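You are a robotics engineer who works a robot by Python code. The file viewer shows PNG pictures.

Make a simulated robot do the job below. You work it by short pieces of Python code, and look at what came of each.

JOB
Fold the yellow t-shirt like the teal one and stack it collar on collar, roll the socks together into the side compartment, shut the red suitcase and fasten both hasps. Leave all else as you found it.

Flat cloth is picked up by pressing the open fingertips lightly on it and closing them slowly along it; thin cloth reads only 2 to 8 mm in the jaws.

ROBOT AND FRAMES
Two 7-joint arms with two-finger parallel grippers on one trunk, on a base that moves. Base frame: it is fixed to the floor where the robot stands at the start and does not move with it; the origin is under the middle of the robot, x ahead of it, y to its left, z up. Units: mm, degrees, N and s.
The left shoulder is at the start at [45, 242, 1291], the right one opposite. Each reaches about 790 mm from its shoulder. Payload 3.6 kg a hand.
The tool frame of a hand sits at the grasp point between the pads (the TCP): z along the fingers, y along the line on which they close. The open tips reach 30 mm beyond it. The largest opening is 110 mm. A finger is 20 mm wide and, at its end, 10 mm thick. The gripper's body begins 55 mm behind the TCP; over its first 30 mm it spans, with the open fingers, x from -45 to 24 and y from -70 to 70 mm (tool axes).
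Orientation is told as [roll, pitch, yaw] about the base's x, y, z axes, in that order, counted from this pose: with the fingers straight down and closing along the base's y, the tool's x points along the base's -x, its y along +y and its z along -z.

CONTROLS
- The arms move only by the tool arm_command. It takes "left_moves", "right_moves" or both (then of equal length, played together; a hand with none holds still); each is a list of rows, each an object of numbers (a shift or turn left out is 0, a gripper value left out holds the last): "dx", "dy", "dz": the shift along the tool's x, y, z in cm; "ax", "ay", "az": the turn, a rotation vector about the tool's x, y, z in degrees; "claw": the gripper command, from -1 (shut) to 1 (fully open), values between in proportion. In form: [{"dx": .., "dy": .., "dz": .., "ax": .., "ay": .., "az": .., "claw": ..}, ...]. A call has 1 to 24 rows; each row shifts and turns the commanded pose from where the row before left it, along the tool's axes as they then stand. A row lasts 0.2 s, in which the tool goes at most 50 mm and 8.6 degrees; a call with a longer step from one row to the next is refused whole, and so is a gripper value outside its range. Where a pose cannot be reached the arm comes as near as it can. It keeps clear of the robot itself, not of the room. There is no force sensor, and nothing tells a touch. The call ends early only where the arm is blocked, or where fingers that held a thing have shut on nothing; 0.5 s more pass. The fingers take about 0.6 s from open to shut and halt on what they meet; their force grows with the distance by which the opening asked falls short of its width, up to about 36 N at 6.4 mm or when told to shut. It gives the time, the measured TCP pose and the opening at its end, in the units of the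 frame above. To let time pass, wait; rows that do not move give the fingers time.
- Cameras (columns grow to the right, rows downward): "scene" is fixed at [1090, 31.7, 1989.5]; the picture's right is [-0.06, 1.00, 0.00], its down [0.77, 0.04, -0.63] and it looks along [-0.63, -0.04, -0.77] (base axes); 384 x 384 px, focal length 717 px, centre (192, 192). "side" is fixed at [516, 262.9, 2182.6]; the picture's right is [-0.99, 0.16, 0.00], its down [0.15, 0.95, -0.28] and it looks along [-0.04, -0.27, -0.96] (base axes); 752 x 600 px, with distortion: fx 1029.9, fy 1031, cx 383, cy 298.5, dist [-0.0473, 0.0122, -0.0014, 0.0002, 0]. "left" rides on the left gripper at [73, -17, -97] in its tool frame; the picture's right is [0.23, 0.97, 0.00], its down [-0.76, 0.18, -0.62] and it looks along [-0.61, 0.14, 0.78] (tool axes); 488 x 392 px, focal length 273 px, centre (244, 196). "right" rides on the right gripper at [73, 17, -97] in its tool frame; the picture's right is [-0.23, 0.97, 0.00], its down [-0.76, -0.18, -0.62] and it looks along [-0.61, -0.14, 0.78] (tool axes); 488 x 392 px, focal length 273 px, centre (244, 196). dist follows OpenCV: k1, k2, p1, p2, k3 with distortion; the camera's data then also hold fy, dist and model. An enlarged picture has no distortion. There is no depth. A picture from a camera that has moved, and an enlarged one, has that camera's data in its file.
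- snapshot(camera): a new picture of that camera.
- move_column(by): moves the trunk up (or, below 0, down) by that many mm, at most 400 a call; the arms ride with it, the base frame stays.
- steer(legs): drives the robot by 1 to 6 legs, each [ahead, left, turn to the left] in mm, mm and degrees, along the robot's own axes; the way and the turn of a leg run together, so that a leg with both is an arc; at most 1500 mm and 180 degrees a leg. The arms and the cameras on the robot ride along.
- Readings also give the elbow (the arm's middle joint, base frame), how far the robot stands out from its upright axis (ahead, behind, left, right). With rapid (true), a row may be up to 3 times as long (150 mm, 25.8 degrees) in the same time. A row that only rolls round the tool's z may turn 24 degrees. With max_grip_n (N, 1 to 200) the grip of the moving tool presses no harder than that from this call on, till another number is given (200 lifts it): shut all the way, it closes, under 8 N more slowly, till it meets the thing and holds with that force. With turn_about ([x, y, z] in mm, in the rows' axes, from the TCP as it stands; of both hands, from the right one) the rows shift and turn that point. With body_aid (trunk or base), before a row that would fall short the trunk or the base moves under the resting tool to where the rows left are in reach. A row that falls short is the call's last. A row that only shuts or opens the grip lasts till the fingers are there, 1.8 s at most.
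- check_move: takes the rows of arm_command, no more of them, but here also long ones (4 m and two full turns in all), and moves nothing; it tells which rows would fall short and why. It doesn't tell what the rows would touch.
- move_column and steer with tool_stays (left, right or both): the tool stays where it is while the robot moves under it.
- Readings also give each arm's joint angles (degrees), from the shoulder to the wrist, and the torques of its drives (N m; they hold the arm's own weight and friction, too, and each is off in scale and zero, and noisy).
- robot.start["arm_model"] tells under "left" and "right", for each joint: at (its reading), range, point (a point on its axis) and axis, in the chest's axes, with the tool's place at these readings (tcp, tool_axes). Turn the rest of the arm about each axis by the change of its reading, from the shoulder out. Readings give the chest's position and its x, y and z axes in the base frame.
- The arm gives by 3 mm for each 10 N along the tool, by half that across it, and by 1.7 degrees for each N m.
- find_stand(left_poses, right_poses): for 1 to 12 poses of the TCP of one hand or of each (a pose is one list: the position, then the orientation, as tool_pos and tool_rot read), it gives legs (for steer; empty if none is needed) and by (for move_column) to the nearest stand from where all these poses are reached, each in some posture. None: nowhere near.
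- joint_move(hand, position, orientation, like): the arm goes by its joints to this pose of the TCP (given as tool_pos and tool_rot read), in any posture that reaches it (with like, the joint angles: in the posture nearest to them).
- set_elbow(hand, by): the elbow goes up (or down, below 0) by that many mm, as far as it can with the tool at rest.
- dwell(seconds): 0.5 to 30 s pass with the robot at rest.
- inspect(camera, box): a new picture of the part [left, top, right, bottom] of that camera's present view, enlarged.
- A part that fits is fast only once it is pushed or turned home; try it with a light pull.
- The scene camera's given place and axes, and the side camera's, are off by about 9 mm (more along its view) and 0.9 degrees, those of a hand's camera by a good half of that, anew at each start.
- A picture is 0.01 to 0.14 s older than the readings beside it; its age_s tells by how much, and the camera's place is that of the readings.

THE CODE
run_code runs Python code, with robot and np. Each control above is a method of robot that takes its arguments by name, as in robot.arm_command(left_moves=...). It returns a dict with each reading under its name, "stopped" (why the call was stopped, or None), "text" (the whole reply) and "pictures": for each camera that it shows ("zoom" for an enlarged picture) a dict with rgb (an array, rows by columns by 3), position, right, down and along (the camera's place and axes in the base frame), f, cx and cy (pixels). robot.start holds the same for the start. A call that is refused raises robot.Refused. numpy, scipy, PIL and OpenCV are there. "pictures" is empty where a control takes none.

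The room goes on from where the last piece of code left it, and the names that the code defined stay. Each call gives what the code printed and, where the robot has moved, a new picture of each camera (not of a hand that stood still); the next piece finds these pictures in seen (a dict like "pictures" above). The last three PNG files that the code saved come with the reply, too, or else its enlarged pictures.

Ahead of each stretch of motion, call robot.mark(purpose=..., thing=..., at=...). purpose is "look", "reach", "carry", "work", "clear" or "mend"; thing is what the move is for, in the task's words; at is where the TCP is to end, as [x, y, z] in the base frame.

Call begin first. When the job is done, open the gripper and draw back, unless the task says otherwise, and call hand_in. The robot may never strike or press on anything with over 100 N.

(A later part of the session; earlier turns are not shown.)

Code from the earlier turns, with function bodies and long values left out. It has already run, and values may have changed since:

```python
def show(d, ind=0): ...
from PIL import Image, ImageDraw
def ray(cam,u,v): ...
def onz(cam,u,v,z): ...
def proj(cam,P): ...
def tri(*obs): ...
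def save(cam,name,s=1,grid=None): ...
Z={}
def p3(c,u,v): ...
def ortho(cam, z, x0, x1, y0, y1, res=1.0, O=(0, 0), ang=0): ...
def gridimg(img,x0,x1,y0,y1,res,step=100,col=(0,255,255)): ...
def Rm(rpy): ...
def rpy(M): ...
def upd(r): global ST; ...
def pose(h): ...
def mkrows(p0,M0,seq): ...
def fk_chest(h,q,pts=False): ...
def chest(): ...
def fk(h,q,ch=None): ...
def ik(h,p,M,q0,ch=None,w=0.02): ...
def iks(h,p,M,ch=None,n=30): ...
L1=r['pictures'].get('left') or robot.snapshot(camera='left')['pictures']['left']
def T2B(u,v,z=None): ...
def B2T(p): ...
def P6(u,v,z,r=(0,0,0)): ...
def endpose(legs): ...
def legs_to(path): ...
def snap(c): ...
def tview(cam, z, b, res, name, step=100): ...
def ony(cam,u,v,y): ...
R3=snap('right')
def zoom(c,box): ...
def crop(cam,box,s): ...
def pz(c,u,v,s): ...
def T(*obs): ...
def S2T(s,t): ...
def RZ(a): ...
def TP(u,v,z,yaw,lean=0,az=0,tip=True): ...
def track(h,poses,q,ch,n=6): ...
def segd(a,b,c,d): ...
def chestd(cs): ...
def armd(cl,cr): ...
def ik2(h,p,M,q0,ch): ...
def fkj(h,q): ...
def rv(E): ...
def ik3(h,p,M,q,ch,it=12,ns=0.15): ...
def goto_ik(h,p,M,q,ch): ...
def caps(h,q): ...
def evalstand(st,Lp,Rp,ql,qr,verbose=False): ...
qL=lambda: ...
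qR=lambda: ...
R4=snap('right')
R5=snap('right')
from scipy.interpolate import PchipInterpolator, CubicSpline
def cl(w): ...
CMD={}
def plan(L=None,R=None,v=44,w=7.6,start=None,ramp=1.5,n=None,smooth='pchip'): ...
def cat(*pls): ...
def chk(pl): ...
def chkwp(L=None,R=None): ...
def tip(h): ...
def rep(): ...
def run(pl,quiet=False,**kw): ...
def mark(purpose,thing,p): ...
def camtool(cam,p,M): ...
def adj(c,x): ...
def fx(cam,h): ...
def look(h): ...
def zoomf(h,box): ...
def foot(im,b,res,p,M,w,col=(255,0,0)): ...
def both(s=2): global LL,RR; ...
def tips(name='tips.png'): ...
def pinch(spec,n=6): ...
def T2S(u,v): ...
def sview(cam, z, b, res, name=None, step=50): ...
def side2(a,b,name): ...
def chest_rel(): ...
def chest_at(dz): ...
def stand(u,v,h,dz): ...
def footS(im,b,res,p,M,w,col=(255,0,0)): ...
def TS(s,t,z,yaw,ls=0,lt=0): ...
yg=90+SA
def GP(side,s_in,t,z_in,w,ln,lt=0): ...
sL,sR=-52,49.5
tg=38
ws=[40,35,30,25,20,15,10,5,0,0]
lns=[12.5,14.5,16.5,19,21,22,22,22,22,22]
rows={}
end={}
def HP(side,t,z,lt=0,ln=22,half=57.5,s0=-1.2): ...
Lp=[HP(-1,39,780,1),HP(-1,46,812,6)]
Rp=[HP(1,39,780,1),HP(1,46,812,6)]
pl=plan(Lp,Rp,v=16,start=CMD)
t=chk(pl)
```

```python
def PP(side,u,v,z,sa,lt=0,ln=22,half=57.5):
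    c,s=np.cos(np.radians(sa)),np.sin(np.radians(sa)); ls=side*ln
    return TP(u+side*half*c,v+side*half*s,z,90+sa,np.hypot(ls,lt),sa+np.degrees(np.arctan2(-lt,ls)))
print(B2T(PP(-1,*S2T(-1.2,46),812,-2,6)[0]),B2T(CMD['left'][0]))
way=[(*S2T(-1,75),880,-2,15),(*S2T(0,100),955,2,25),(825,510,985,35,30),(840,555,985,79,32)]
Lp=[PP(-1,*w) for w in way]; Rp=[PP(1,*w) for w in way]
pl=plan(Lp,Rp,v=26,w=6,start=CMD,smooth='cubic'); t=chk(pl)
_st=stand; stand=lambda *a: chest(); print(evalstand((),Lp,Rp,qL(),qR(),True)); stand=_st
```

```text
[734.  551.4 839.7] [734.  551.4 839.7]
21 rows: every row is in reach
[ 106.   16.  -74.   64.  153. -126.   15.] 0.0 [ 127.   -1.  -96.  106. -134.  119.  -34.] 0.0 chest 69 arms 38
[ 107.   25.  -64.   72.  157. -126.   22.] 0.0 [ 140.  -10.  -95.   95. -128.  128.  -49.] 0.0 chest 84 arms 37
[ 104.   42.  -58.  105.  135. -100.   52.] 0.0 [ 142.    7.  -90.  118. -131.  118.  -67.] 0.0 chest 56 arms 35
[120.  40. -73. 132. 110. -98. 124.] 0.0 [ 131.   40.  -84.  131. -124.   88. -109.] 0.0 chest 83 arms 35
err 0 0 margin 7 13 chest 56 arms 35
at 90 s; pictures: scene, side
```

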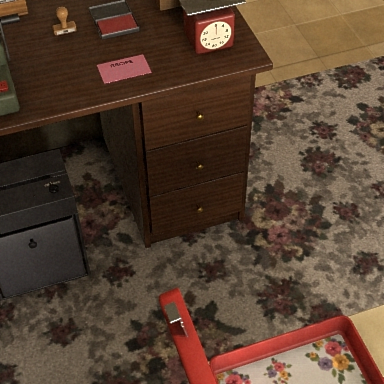

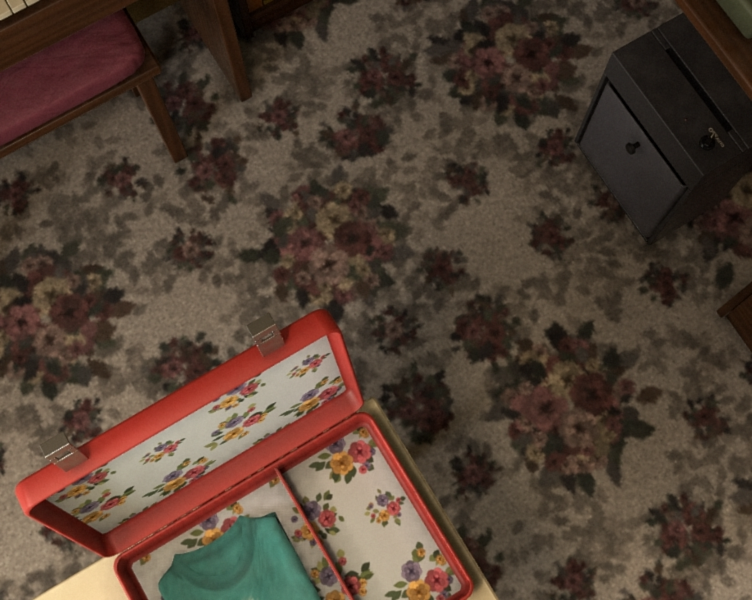

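```python
def pairplan(w0,way,v=26,w=6,ramp=1.5,kind='cubic',start=None):
    Wp=np.array([w0]+list(way),float)
    seg=[max(np.linalg.norm(b[:3]-a[:3])/v,np.linalg.norm(b[3:5]-a[3:5])/w,.3) for a,b in zip(Wp[:-1],Wp[1:])]
    kn=np.r_[0,np.cumsum(seg)]; f=CubicSpline(kn,Wp,bc_type='natural') if kind=='cubic' else PchipInterpolator(kn,Wp)
    N=int(np.ceil(kn[-1]+ramp)); start=start or CMD
    while True:
        tt=np.linspace(0,N,20*N+1); vel=np.minimum(1,np.minimum(tt,N-tt)/ramp+1e-6); s=np.r_[0,np.cumsum((vel[1:]+vel[:-1])/2)]; s=(s[::20]/s[-1]*kn[-1])[1:]
        rows={};end={}
        for h,sd in (('left',-1),('right',1)):
            seq=[(*PP(sd,*f(a)),None) for a in s]; rows[h]=mkrows(*start[h],seq); end[h]=seq[-1][:2]
        if all(np.linalg.norm([r_['dx'],r_['dy'],r_['dz']])<4.95 and np.linalg.norm([r_['ax'],r_['ay'],r_['az']])<8.55 for h in rows for r_ in rows[h]): break
        N+=1
    return dict(rows=rows,end=end,claw={},n=N)
pl=pairplan((*S2T(-1.2,46),812,-2,6),way); t=chk(pl)
if 'every row' in t:
    mark('carry','yellow t-shirt',pl['end']['left'][0]); r=run(pl); both()
```

```text
21 rows: every row is in reach
!! None ["left joints allow a turn about the tool's z of: [320.0, -60.0]", "right joints allow a turn about the tool's z of: [310.0, -70.0]"]
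left tip [828.6 497.  984.7] rot [-24.7 -31.1 175.6] w 4.9 q [133  42 -87 132 108 -84 120] err [ 0.2 -1.8 -0.4]
right tip [849.9 611.2 985.2] rot [ 24.4 -30.9 162.3] w 6.1 q [ 132   40  -86  130 -122   86 -109] err [-1.  -0.6  0.2]
at 95 s; pictures: scene, right, left, side, both.png
```

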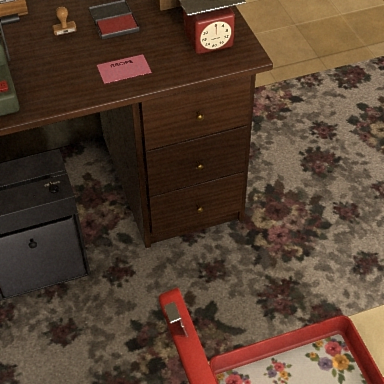

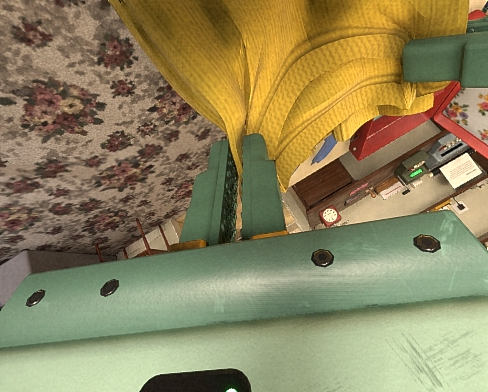

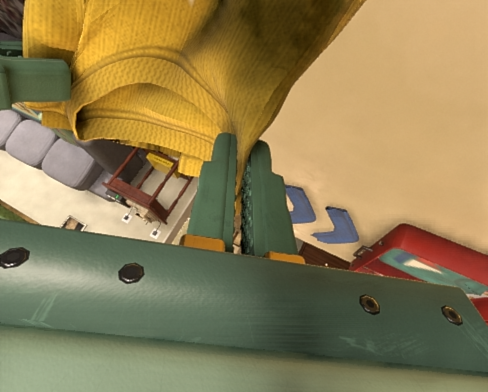

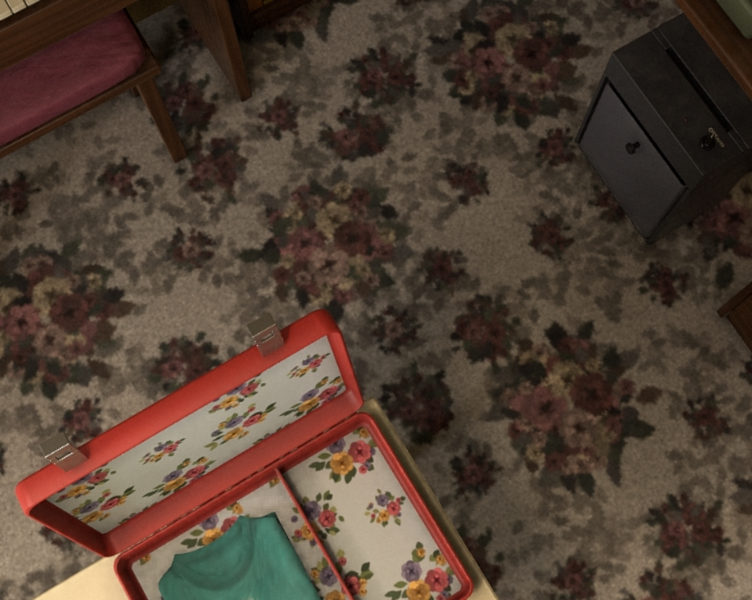

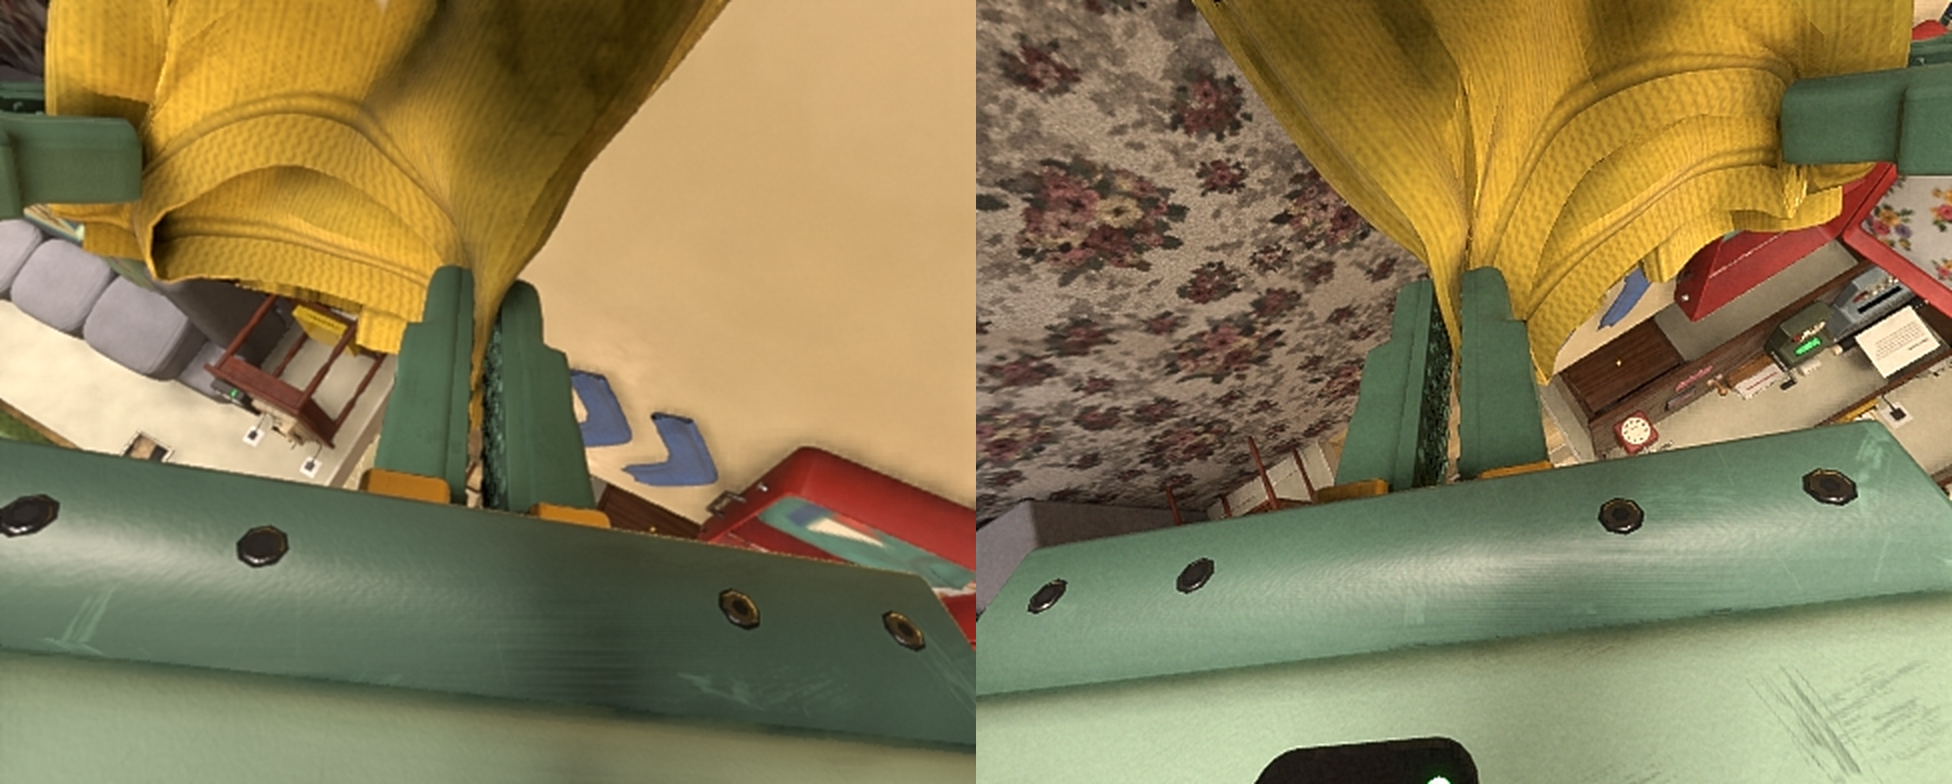

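```python
mark('carry','yellow t-shirt',T2B(345,420,1090))
r=upd(robot.move_column(by=80)); print(r['stopped'],r['text'].split('\n')[-1][:90]); CMD.clear(); rep()
if not r['stopped']:
    legs=legs_to([(1412,690,-168),(1199,960,-140),(720,985,-92),(288,900,-90)]); print(legs)
    r=upd(robot.steer(legs=legs)); print(endpose([]),r['stopped'],r['text'].split('\n')[-1][:80]); rep()
both(); b1=(-20,480,-60,520)
side2(tview(LL,785,b1,0.7,None,50),tview(RR,785,b1,0.7,None,50),'s.png')
```

```text
None chest axes: [[-0.957, -0.1862, -0.2223], [0.191, -0.9816, 0.0], [-0.2182, -0.0425, 0.975]]
left tip [ 828.   497.7 1063.2] rot [-24.7 -30.9 175.7] w 4.9 q [125  41 -88 125 106 -82 113] err None
right tip [ 848.6  611.5 1063.3] rot [ 24.3 -30.9 162.5] w 6.1 q [ 123   39  -86  124 -123   84 -114] err None
[[-87.2, -226.0, 22.9], [73.8, -339.4, 28.0], [193.1, -454.7, 48.0], [92.5, -430.5, 2.0]]
(array([283.6, 897.9]), -88.7) None chest axes: [[0.384, -0.8964, -0.2213], [0.9192, 0.3939, -0.0006], [0.0877, -0.2
left tip [ 355.1  399.4 1064.7] rot [-24.8 -31.1 -82.1] w 4.9 q [125  41 -88 125 106 -82 113] err None
right tip [ 239.3  396.1 1065.1] rot [ 24.4 -30.9 -95.5] w 4.8 q [ 123   39  -86  124 -123   85 -114] err None
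at 106 s; pictures: scene, right, left, side, both.png, s.png
```

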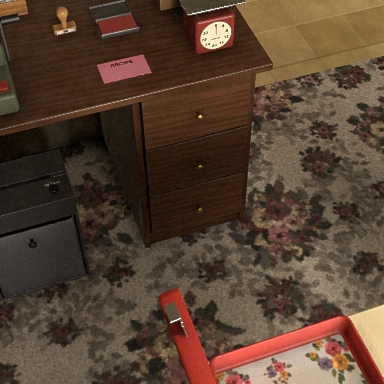

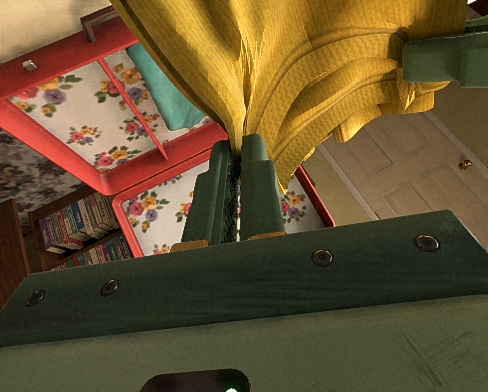

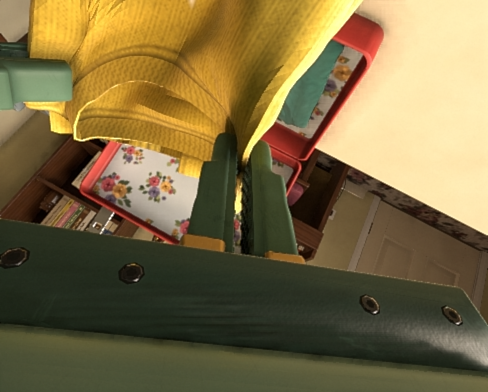

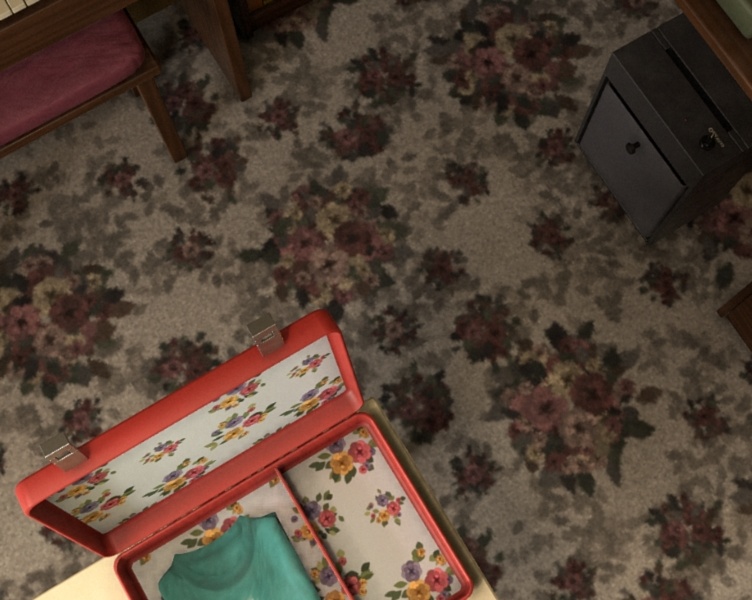

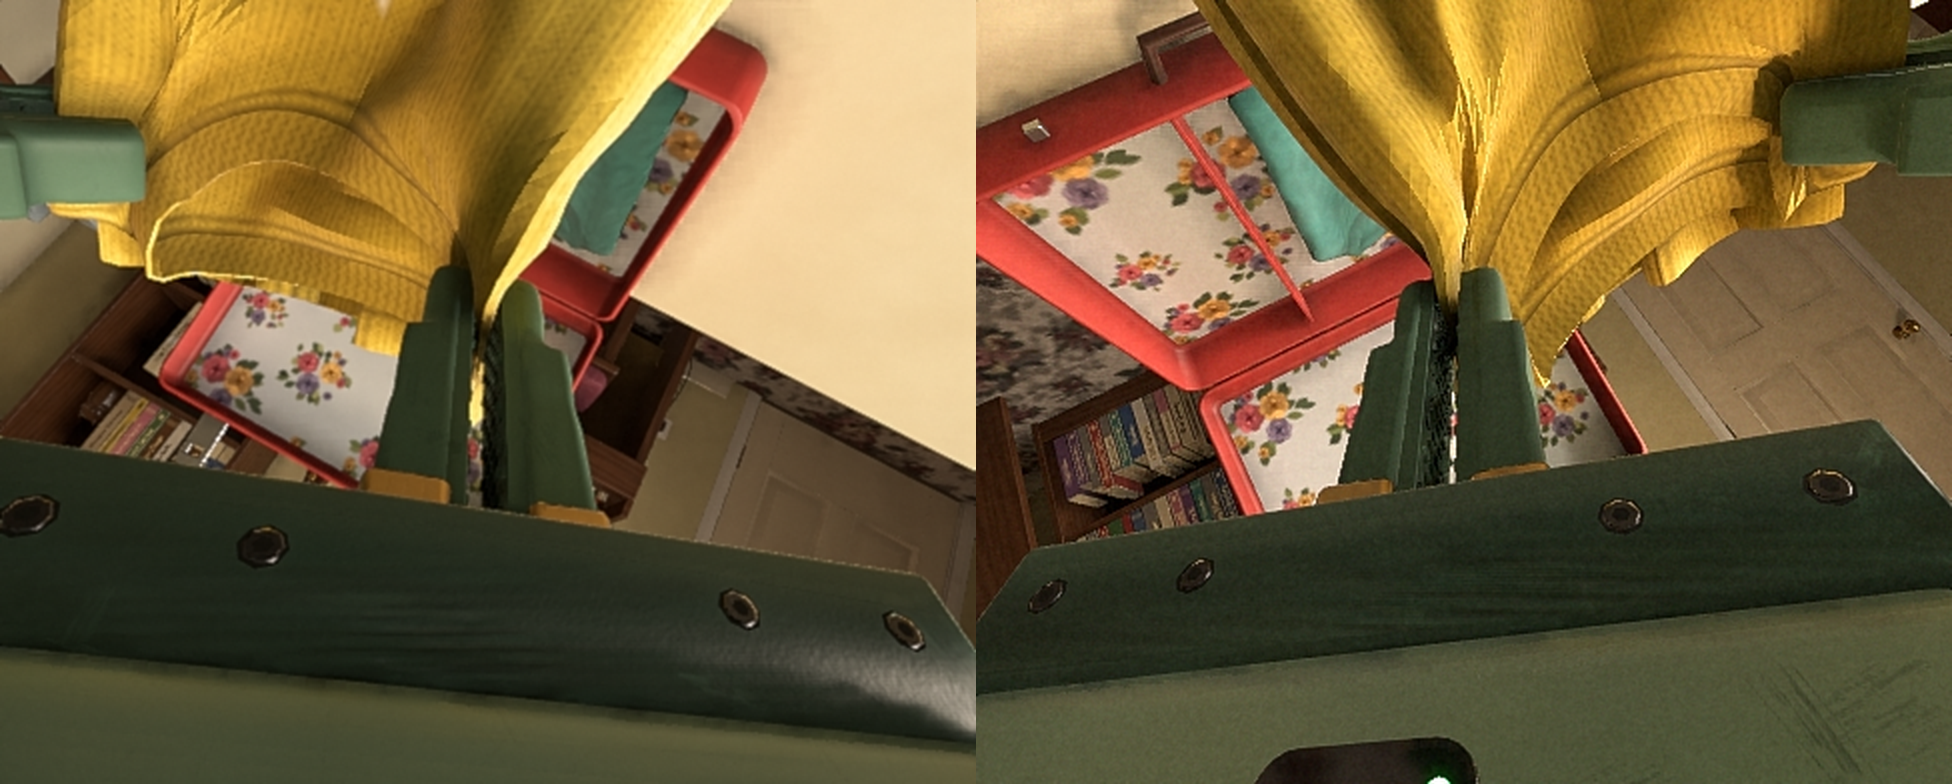

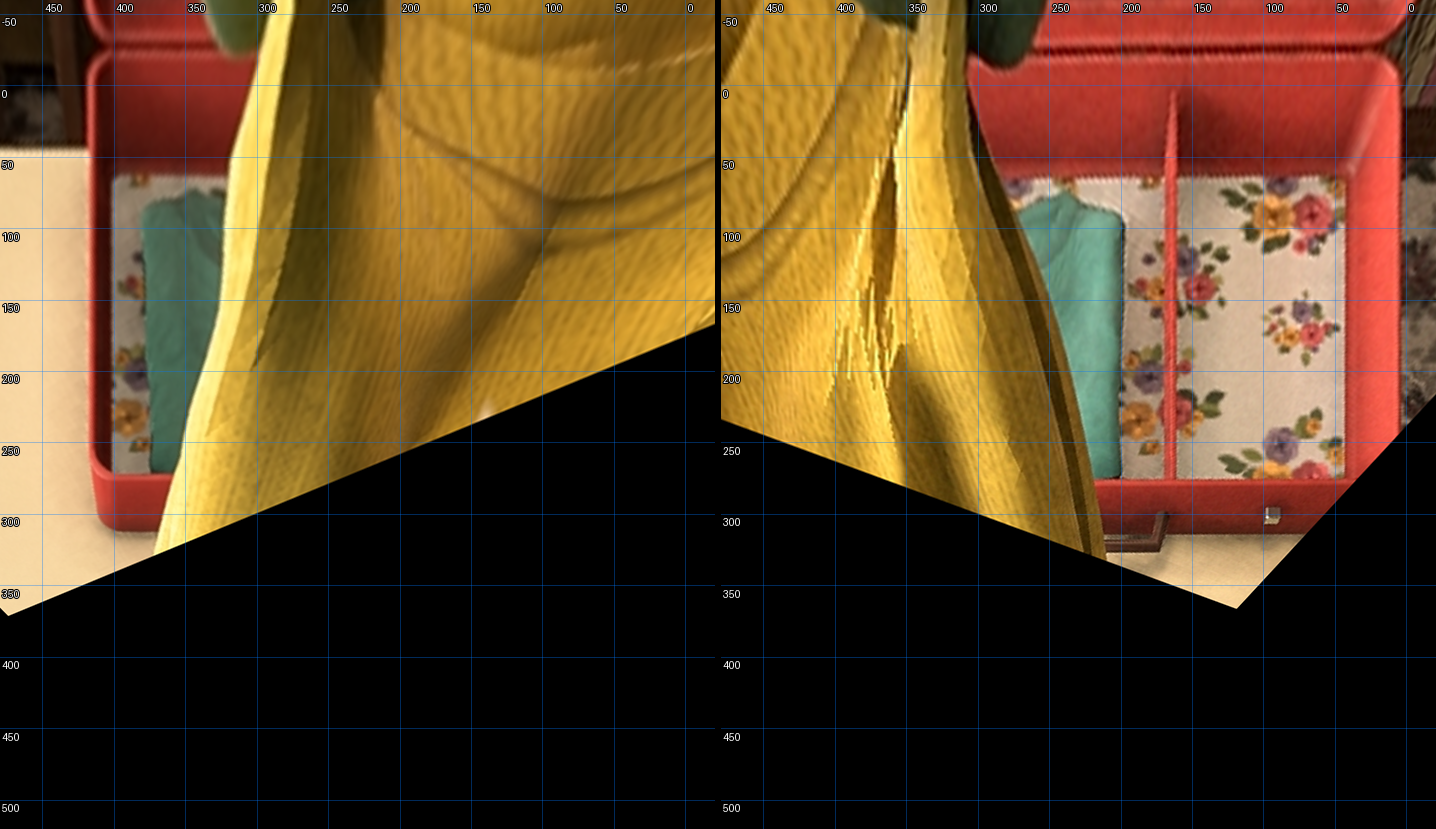

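```python
R3c=fx(R3,'right'); ZtC=fx(Z['teal'],'right'); L7,R7=LL,RR
print('divider back top',T(pz(R7,334,320,2),pz(R3c,773,632,3)))
print('teal shoulder',T(pz(R7,337,255,2),pz(ZtC,343,681,2)))
print('flower',T(pz(R7,239,312,2),pz(R3c,690,603,3)))
print('flower purple',T(pz(R7,108,192,2),pz(R3c,611,476,3)))
print('stud',T(pz(R7,59,128,2),pz(R3c,587,419,3)))
print('teal shoulder hi',T(pz(L7,612,252,2),pz(ZtC,763,556,2)))
print('rim front, divider',T(pz(R7,203,116,2),pz(ZtC,70,302,2)))
for z in (800,810,820):
    print(z,'back rim',B2T(onz(*pz(R7,290,358,2),z)),B2T(onz(*pz(R3c,720,668,3),z)),'front rim',B2T(onz(*pz(R7,100,152,2),z)),B2T(onz(*pz(R3c,610,432,3),z)))
for z in (770,780,790):
    print(z,[B2T(onz(*pz(ZtC,*uv,2),z))[:2] for uv in ((453,689),(686,623),(637,137),(180,295))])
Zr=zoomf('right',[0,0,260,230]); save(Zr,'a.png',2)
```

```text
divider back top (array([165.5,  36. , 803.6]), [0.9, 0.9])
teal shoulder (array([197.3,  74. , 763. ]), [1.4, 1.4])
flower (array([ 93.6,  85.4, 783. ]), [1.5, 1.5])
flower purple (array([ 83.1, 242.8, 772.1]), [0.3, 0.3])
stud (array([102.3, 315.3, 806.3]), [0.3, 0.3])
teal shoulder hi (array([378.6,  81.3, 775.2]), [3.6, 3.6])
rim front, divider (array([173.5, 300.3, 819.8]), [0.6, 0.6])
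800 back rim [101.4   1.3 800. ] [ 96.2   5.5 800. ] front rim [107.9 290.1 800. ] [112.2 295.  800. ]
810 back rim [104.8  16.9 810. ] [100.   14.4 810. ] front rim [111.1 297.1 810. ] [115.7 299.2 810. ]
820 back rim [108.2  32.6 820. ] [103.9  23.2 820. ] front rim [114.2 304.1 820. ] [119.3 303.4 820. ]
770 [array([239.6,  57.7]), array([339.2,  56.5]), array([369.6, 266. ]), array([199.5, 267.5])]
780 [array([241.1,  65.3]), array([339.1,  64.2]), array([369.1, 270.5]), array([201.6, 272. ])]
790 [array([242.5,  73. ]), array([339.1,  71.9]), array([368.6, 274.9]), array([203.7, 276.4])]
at 109 s; pictures: a.png
```

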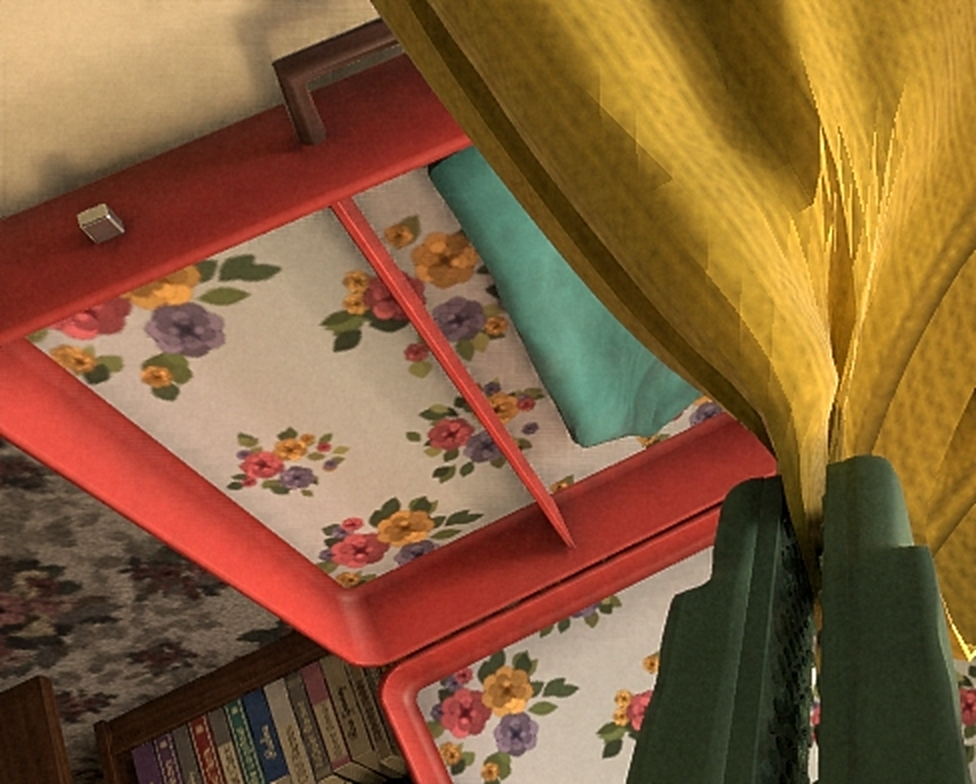

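```python
print(B2T(R7['position']),B2T(L7['position']),B2T(R3c['position']))
def PT(cam,u,v,z,s=2): return B2T(onz(*pz(cam,u,v,s),z))
for z in (761,765,770): print('back floor junction',z,PT(Zr,440,545,z),PT(R3c,720,621,z,3),'side junction',PT(Zr,200,475,z),PT(ZtC,775,370,z))
for z in (810,820,830): print('back rim',z,PT(Zr,480,617,z),'front rim inner',PT(Zr,200,262,z),PT(ZtC,400,178,z),'side rim outer',PT(Zr,150,535,z),PT(ZtC,820,350,z))
print('front bottom',PT(Zr,150,160,758.5),PT(ZtC,450,80,758.5))
R5c=fx(R5,'right'); R4c=fx(R4,'right')
im=Image.new('RGB',(1500,760))
for i,(c,z) in enumerate(((Zr,765),(R3c,765),(fx(L1,'left'),765))): im.paste(tview(c,z,(0,450,-60,380),0.9,None,50),(500*i,0))
im.save('a.png')
```

```text
[ 214.5  524.9 1135.2] [ 376.8  525.1 1130.6] [ 336.   558.5 1424.8]
back floor junction 761 [ 93.4  32.6 761. ] [107.2  35.4 761. ] side junction [ 31.8 159.8 761. ] [397.1 153.8 761. ]
back floor junction 765 [ 94.6  37.8 765. ] [108.5  38.6 765. ] side junction [ 33.7 163.7 765. ] [396.7 156.3 765. ]
back floor junction 770 [ 96.3  44.4 770. ] [110.3  42.5 770. ] side junction [ 36.2 168.6 770. ] [396.3 159.3 770. ]
back rim 810 [ 95.6  16.7 810. ] front rim inner [118.2 292.1 810. ] [291.4 298.2 810. ] side rim outer [ 18.9 188.7 810. ] [408.7 185.9 810. ]
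back rim 820 [ 99.3  32.3 820. ] front rim inner [121.1 299.3 820. ] [292.1 302.5 820. ] side rim outer [ 25. 199. 820.] [407.5 191.9 820. ]
back rim 830 [102.9  48.  830. ] front rim inner [124.1 306.5 830. ] [292.9 306.7 830. ] side rim outer [ 31.  209.4 830. ] [406.4 198.  830. ]
front bottom [114.8 296.8 758.5] [314.8 304.  758.5]
at 109 s; pictures: a.png
```

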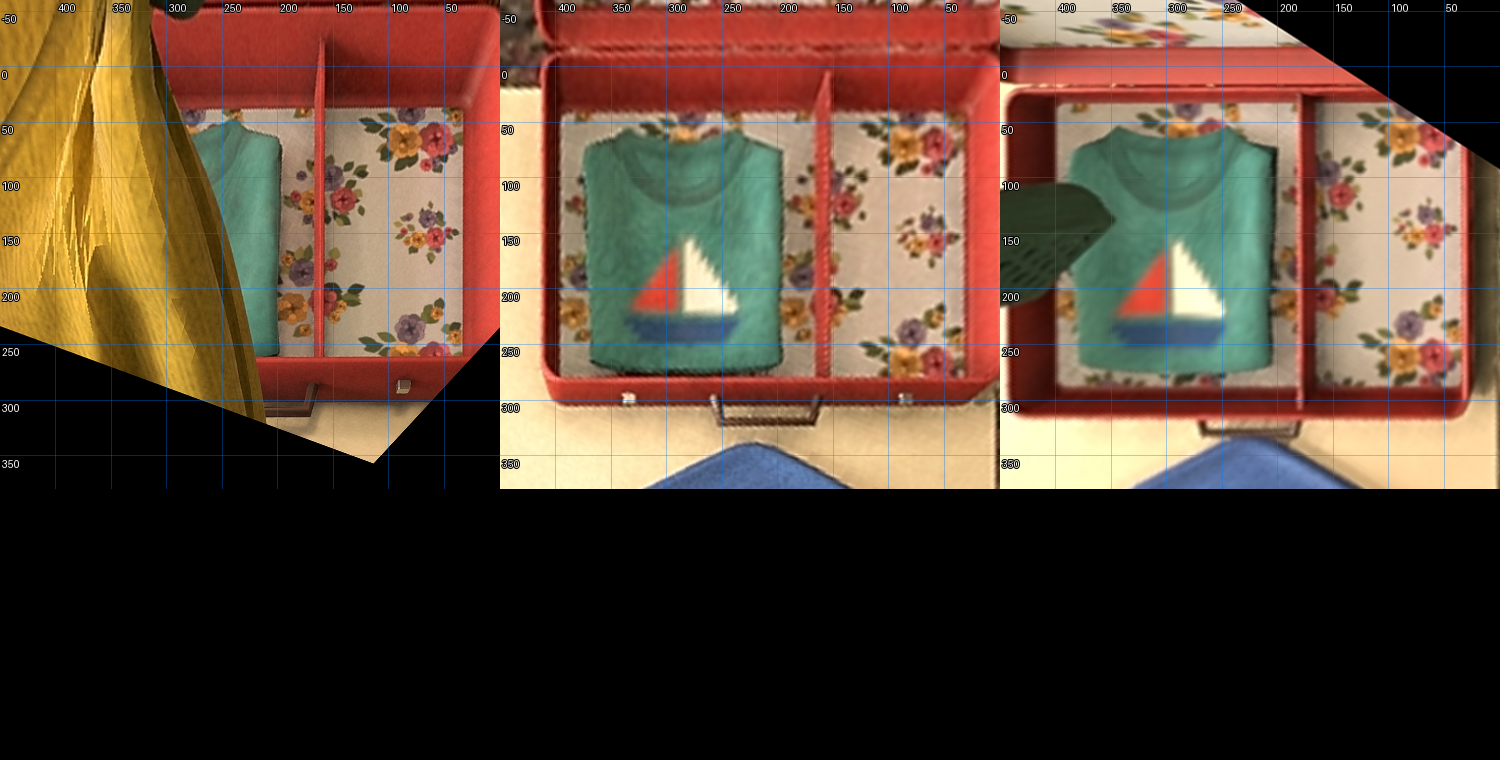

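```python
legs=legs_to([(286,800,-90)]); print(legs)
mark('carry','yellow t-shirt',T2B(345,305,1090))
r=upd(robot.steer(legs=legs)); print(endpose([]),r['stopped'],r['text'].split('\n')[-1][:80]); CMD.clear(); rep()
c=(tip('left')+tip('right'))/2; d=tip('right')-tip('left'); sa0=np.degrees(np.arctan2(d[1],d[0]))%360; print(c,sa0,np.linalg.norm(d))
way=[(286,245,1015,180,32),(286,232,968,180,32),(286,188,925,180,30),(286,137,866,180,25),(286,110,818,180,20),(286,103,792,180,17)]
pl=pairplan((*c,sa0,32),way,v=22,start={h:pose(h) for h in ('left','right')}); t=chk(pl)
both()
```

```text
[[98.0, 1.3, -1.3]]
(array([284.7, 803.5]), -90.2) None chest axes: [[0.3643, -0.9046, -0.2213], [0.9276, 0.3735, 0.0], [0.0827, -0.2053
left tip [ 345.6  302.9 1064.9] rot [-24.7 -31.1 -83.4] w 4.9 q [125  41 -88 125 106 -82 113] err None
right tip [ 229.4  301.8 1065.3] rot [ 24.5 -30.9 -96.8] w 4.8 q [ 123   39  -86  124 -123   85 -114] err None
[ 287.5  302.4 1065.1] 180.58222270153408 116.15809928673947
18 rows: every row is in reach
at 111 s; pictures: scene, right, left, side, both.png
```

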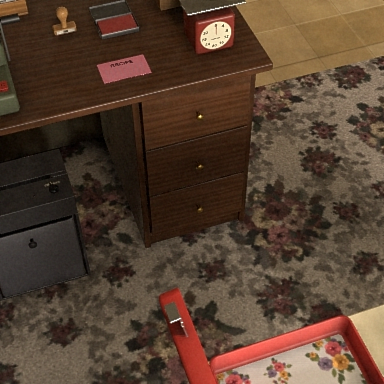

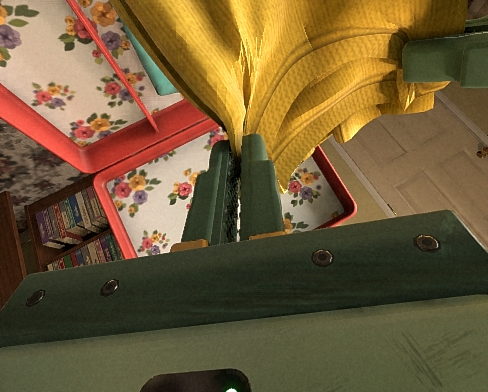

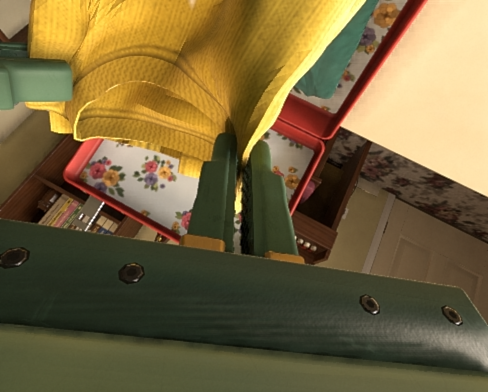

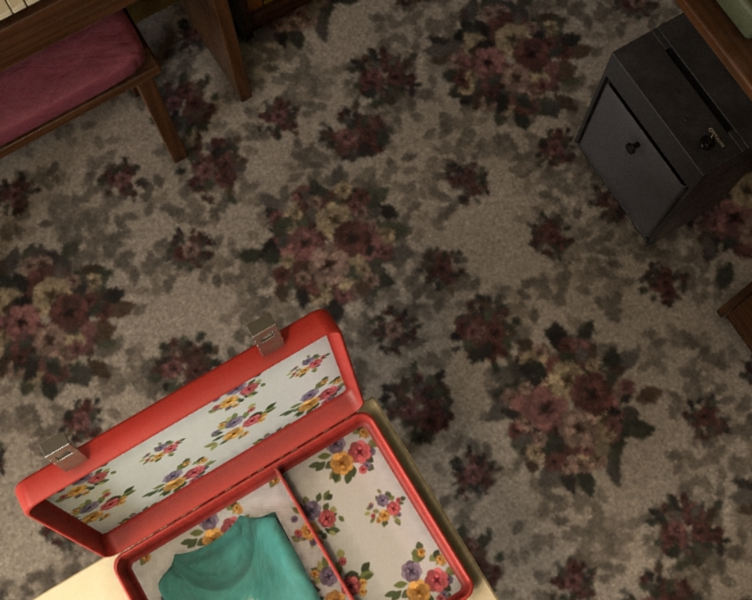

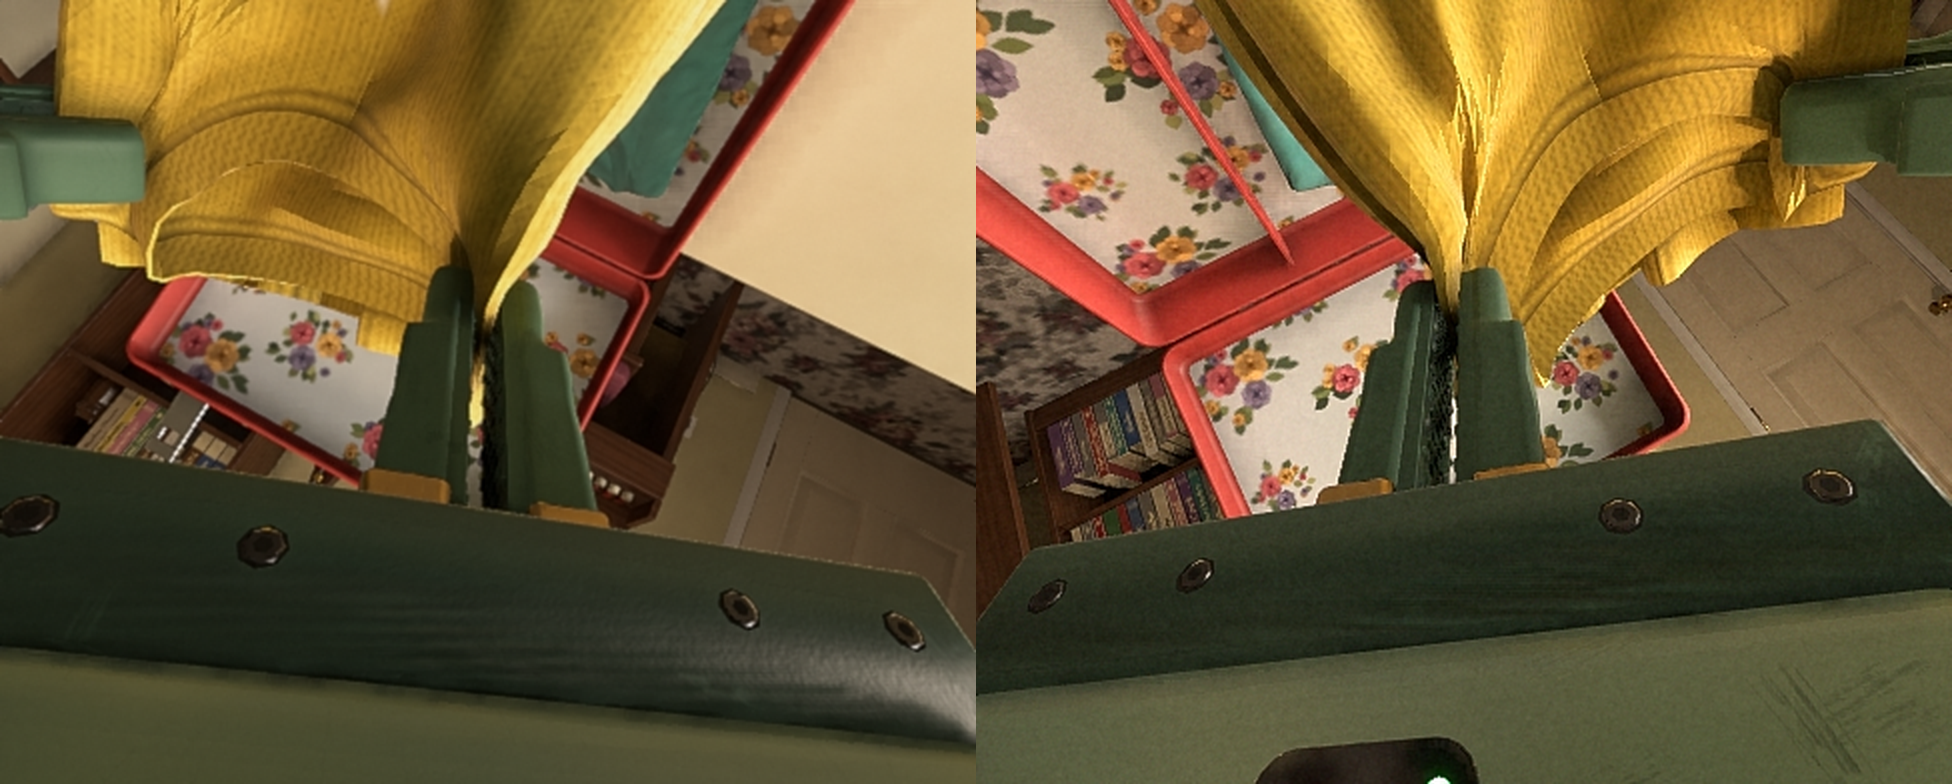

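```python
way=[(286,245,1015,180,32),(286,230,968,180,32),(286,188,925,180,30),(286,137,866,180,25),(286,116,830,180,21)]
pl=pairplan((*c,sa0,32),way,v=22,start={h:pose(h) for h in ('left','right')}); t=chk(pl)
if 'every row' in t:
    mark('carry','yellow t-shirt',pl['end']['left'][0]); r=run(pl); both()
    Zs=zoom('side',[100,440,420,600]); save(Zs,'a.png',1.5)
```

```text
16 rows: every row is in reach
!! None ["left joints allow a turn about the tool's z of: [230.0, -110.0]", "right joints allow a turn about the tool's z of: [340.0, -20.0]"]
left tip [342.9 116.1 829.9] rot [-23.2 -20.6 -85.6] w 4.9 q [ 92  22 -90  70  98 -62  65] err [-0.6 -0.1 -0.2]
right tip [228.  116.8 830. ] rot [ 23.2 -20.7 -94.3] w 4.8 q [  95   22  -94   70 -112   59 -146] err [-0.9  0.6 -0.1]
at 117 s; pictures: scene, right, left, side, both.png, a.png
```

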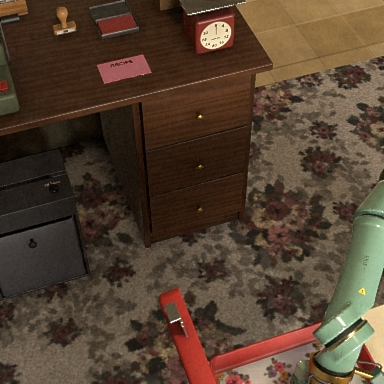

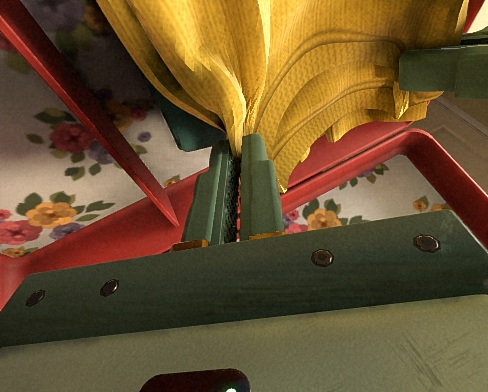

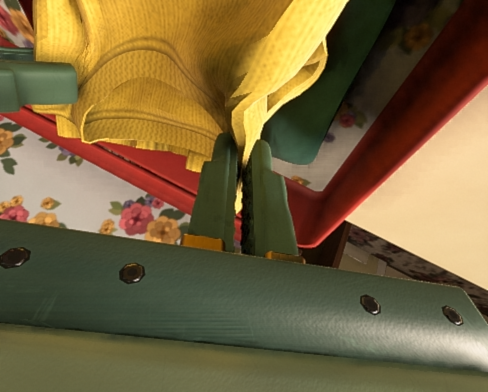

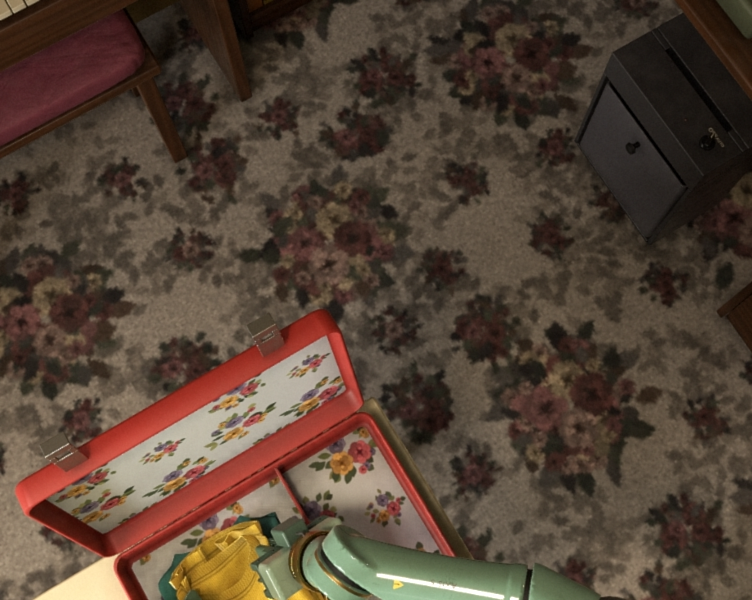

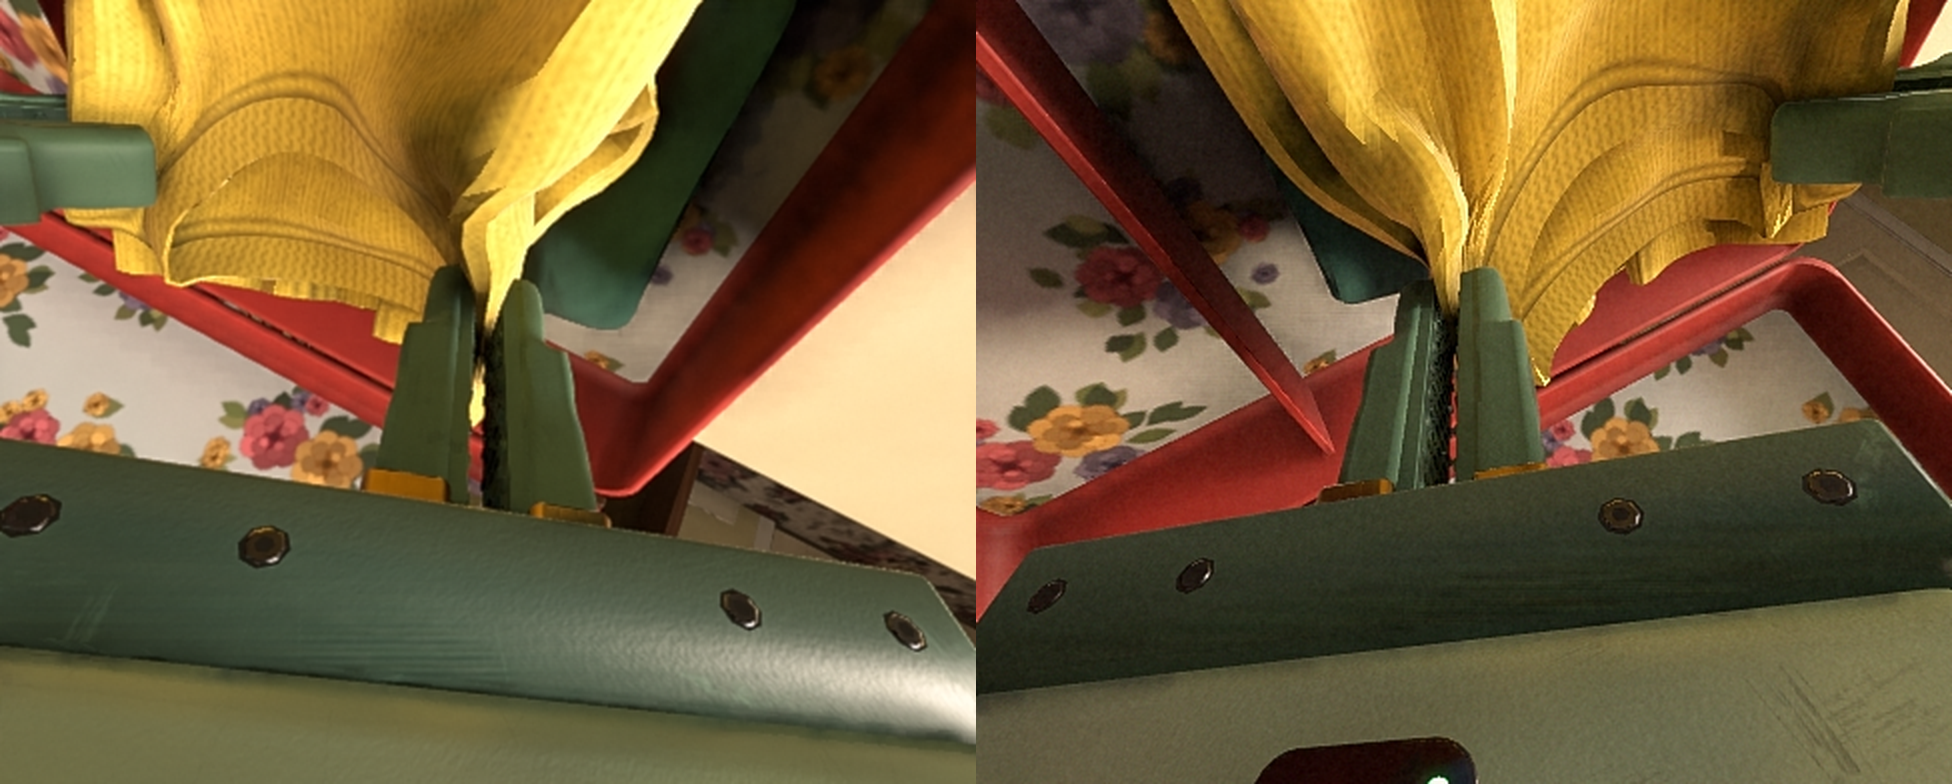

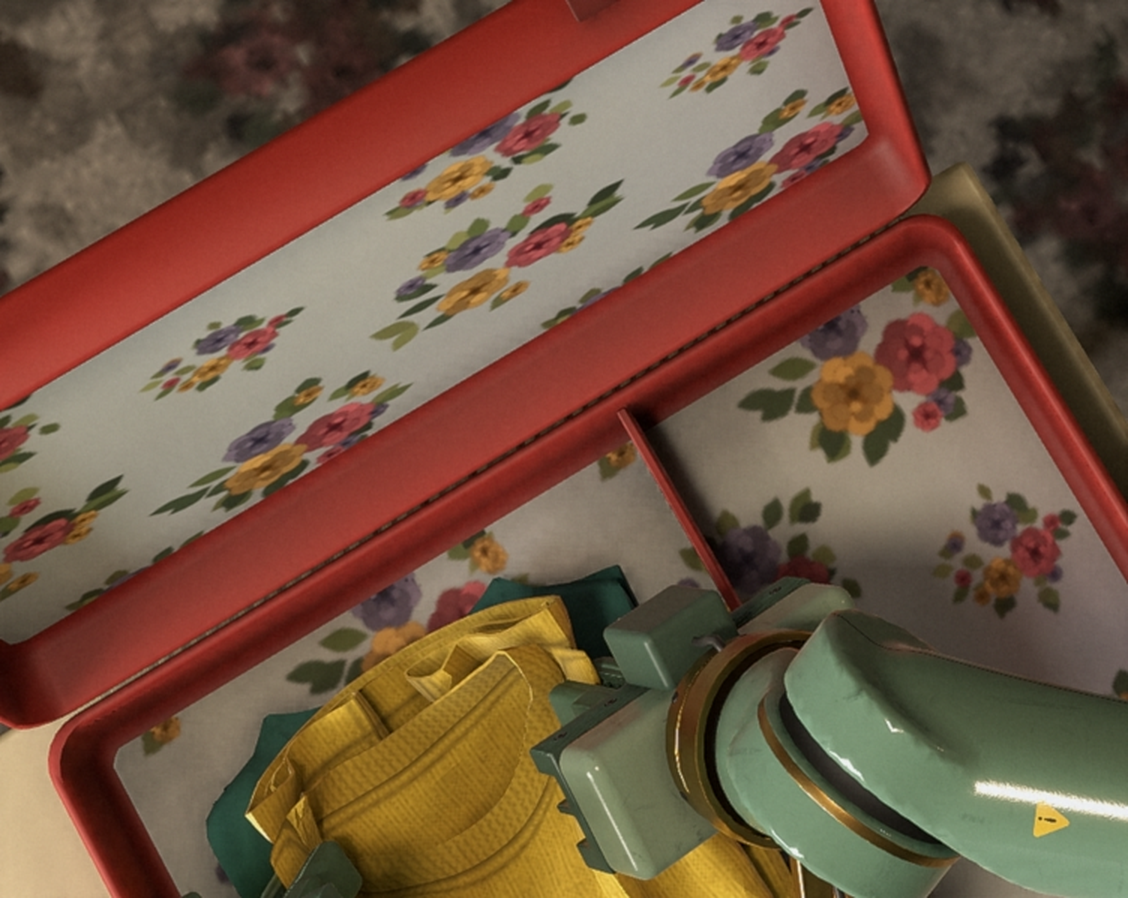

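```python
print('teal corner',T(pz(RR,364,301,2),pz(R7,337,255,2)),T(pz(LL,620,329,2),pz(L7,606,255,2)))
way=[(286,104,808,180,17),(286,98,790,180,13)]
pl=pairplan((286,116,830,180,21),way,v=12,kind='pchip'); t=chk(pl)
if 'every row' in t:
    mark('carry','yellow t-shirt',pl['end']['left'][0]); r=run(pl); both()
    Zs=zoom('side',[100,440,420,600]); save(Zs,'a.png',1.5)
```

```text
teal corner (array([198.3,  46.8, 739.8]), [0.8, 0.8]) (array([379.2,  81.5, 783.1]), [1.1, 1.1])
6 rows: every row is in reach
!! None ["left joints allow a turn about the tool's z of: [220.0, -130.0]", "right joints allow a turn about the tool's z of: [350.0, 0.0]"]
left tip [342.9  99.7 794.3] rot [-22.8 -12.7 -87.4] w 4.9 q [ 89  12 -85  46 110 -69  49] err [-1.   1.5  4.2]
right tip [228.9  98.9 794.7] rot [ 22.9 -12.6 -92.6] w 4.9 q [  91   11  -92   44 -100   66 -169] err [-0.2  0.9  4.6]
at 122 s; pictures: scene, right, left, side, both.png, a.png
```

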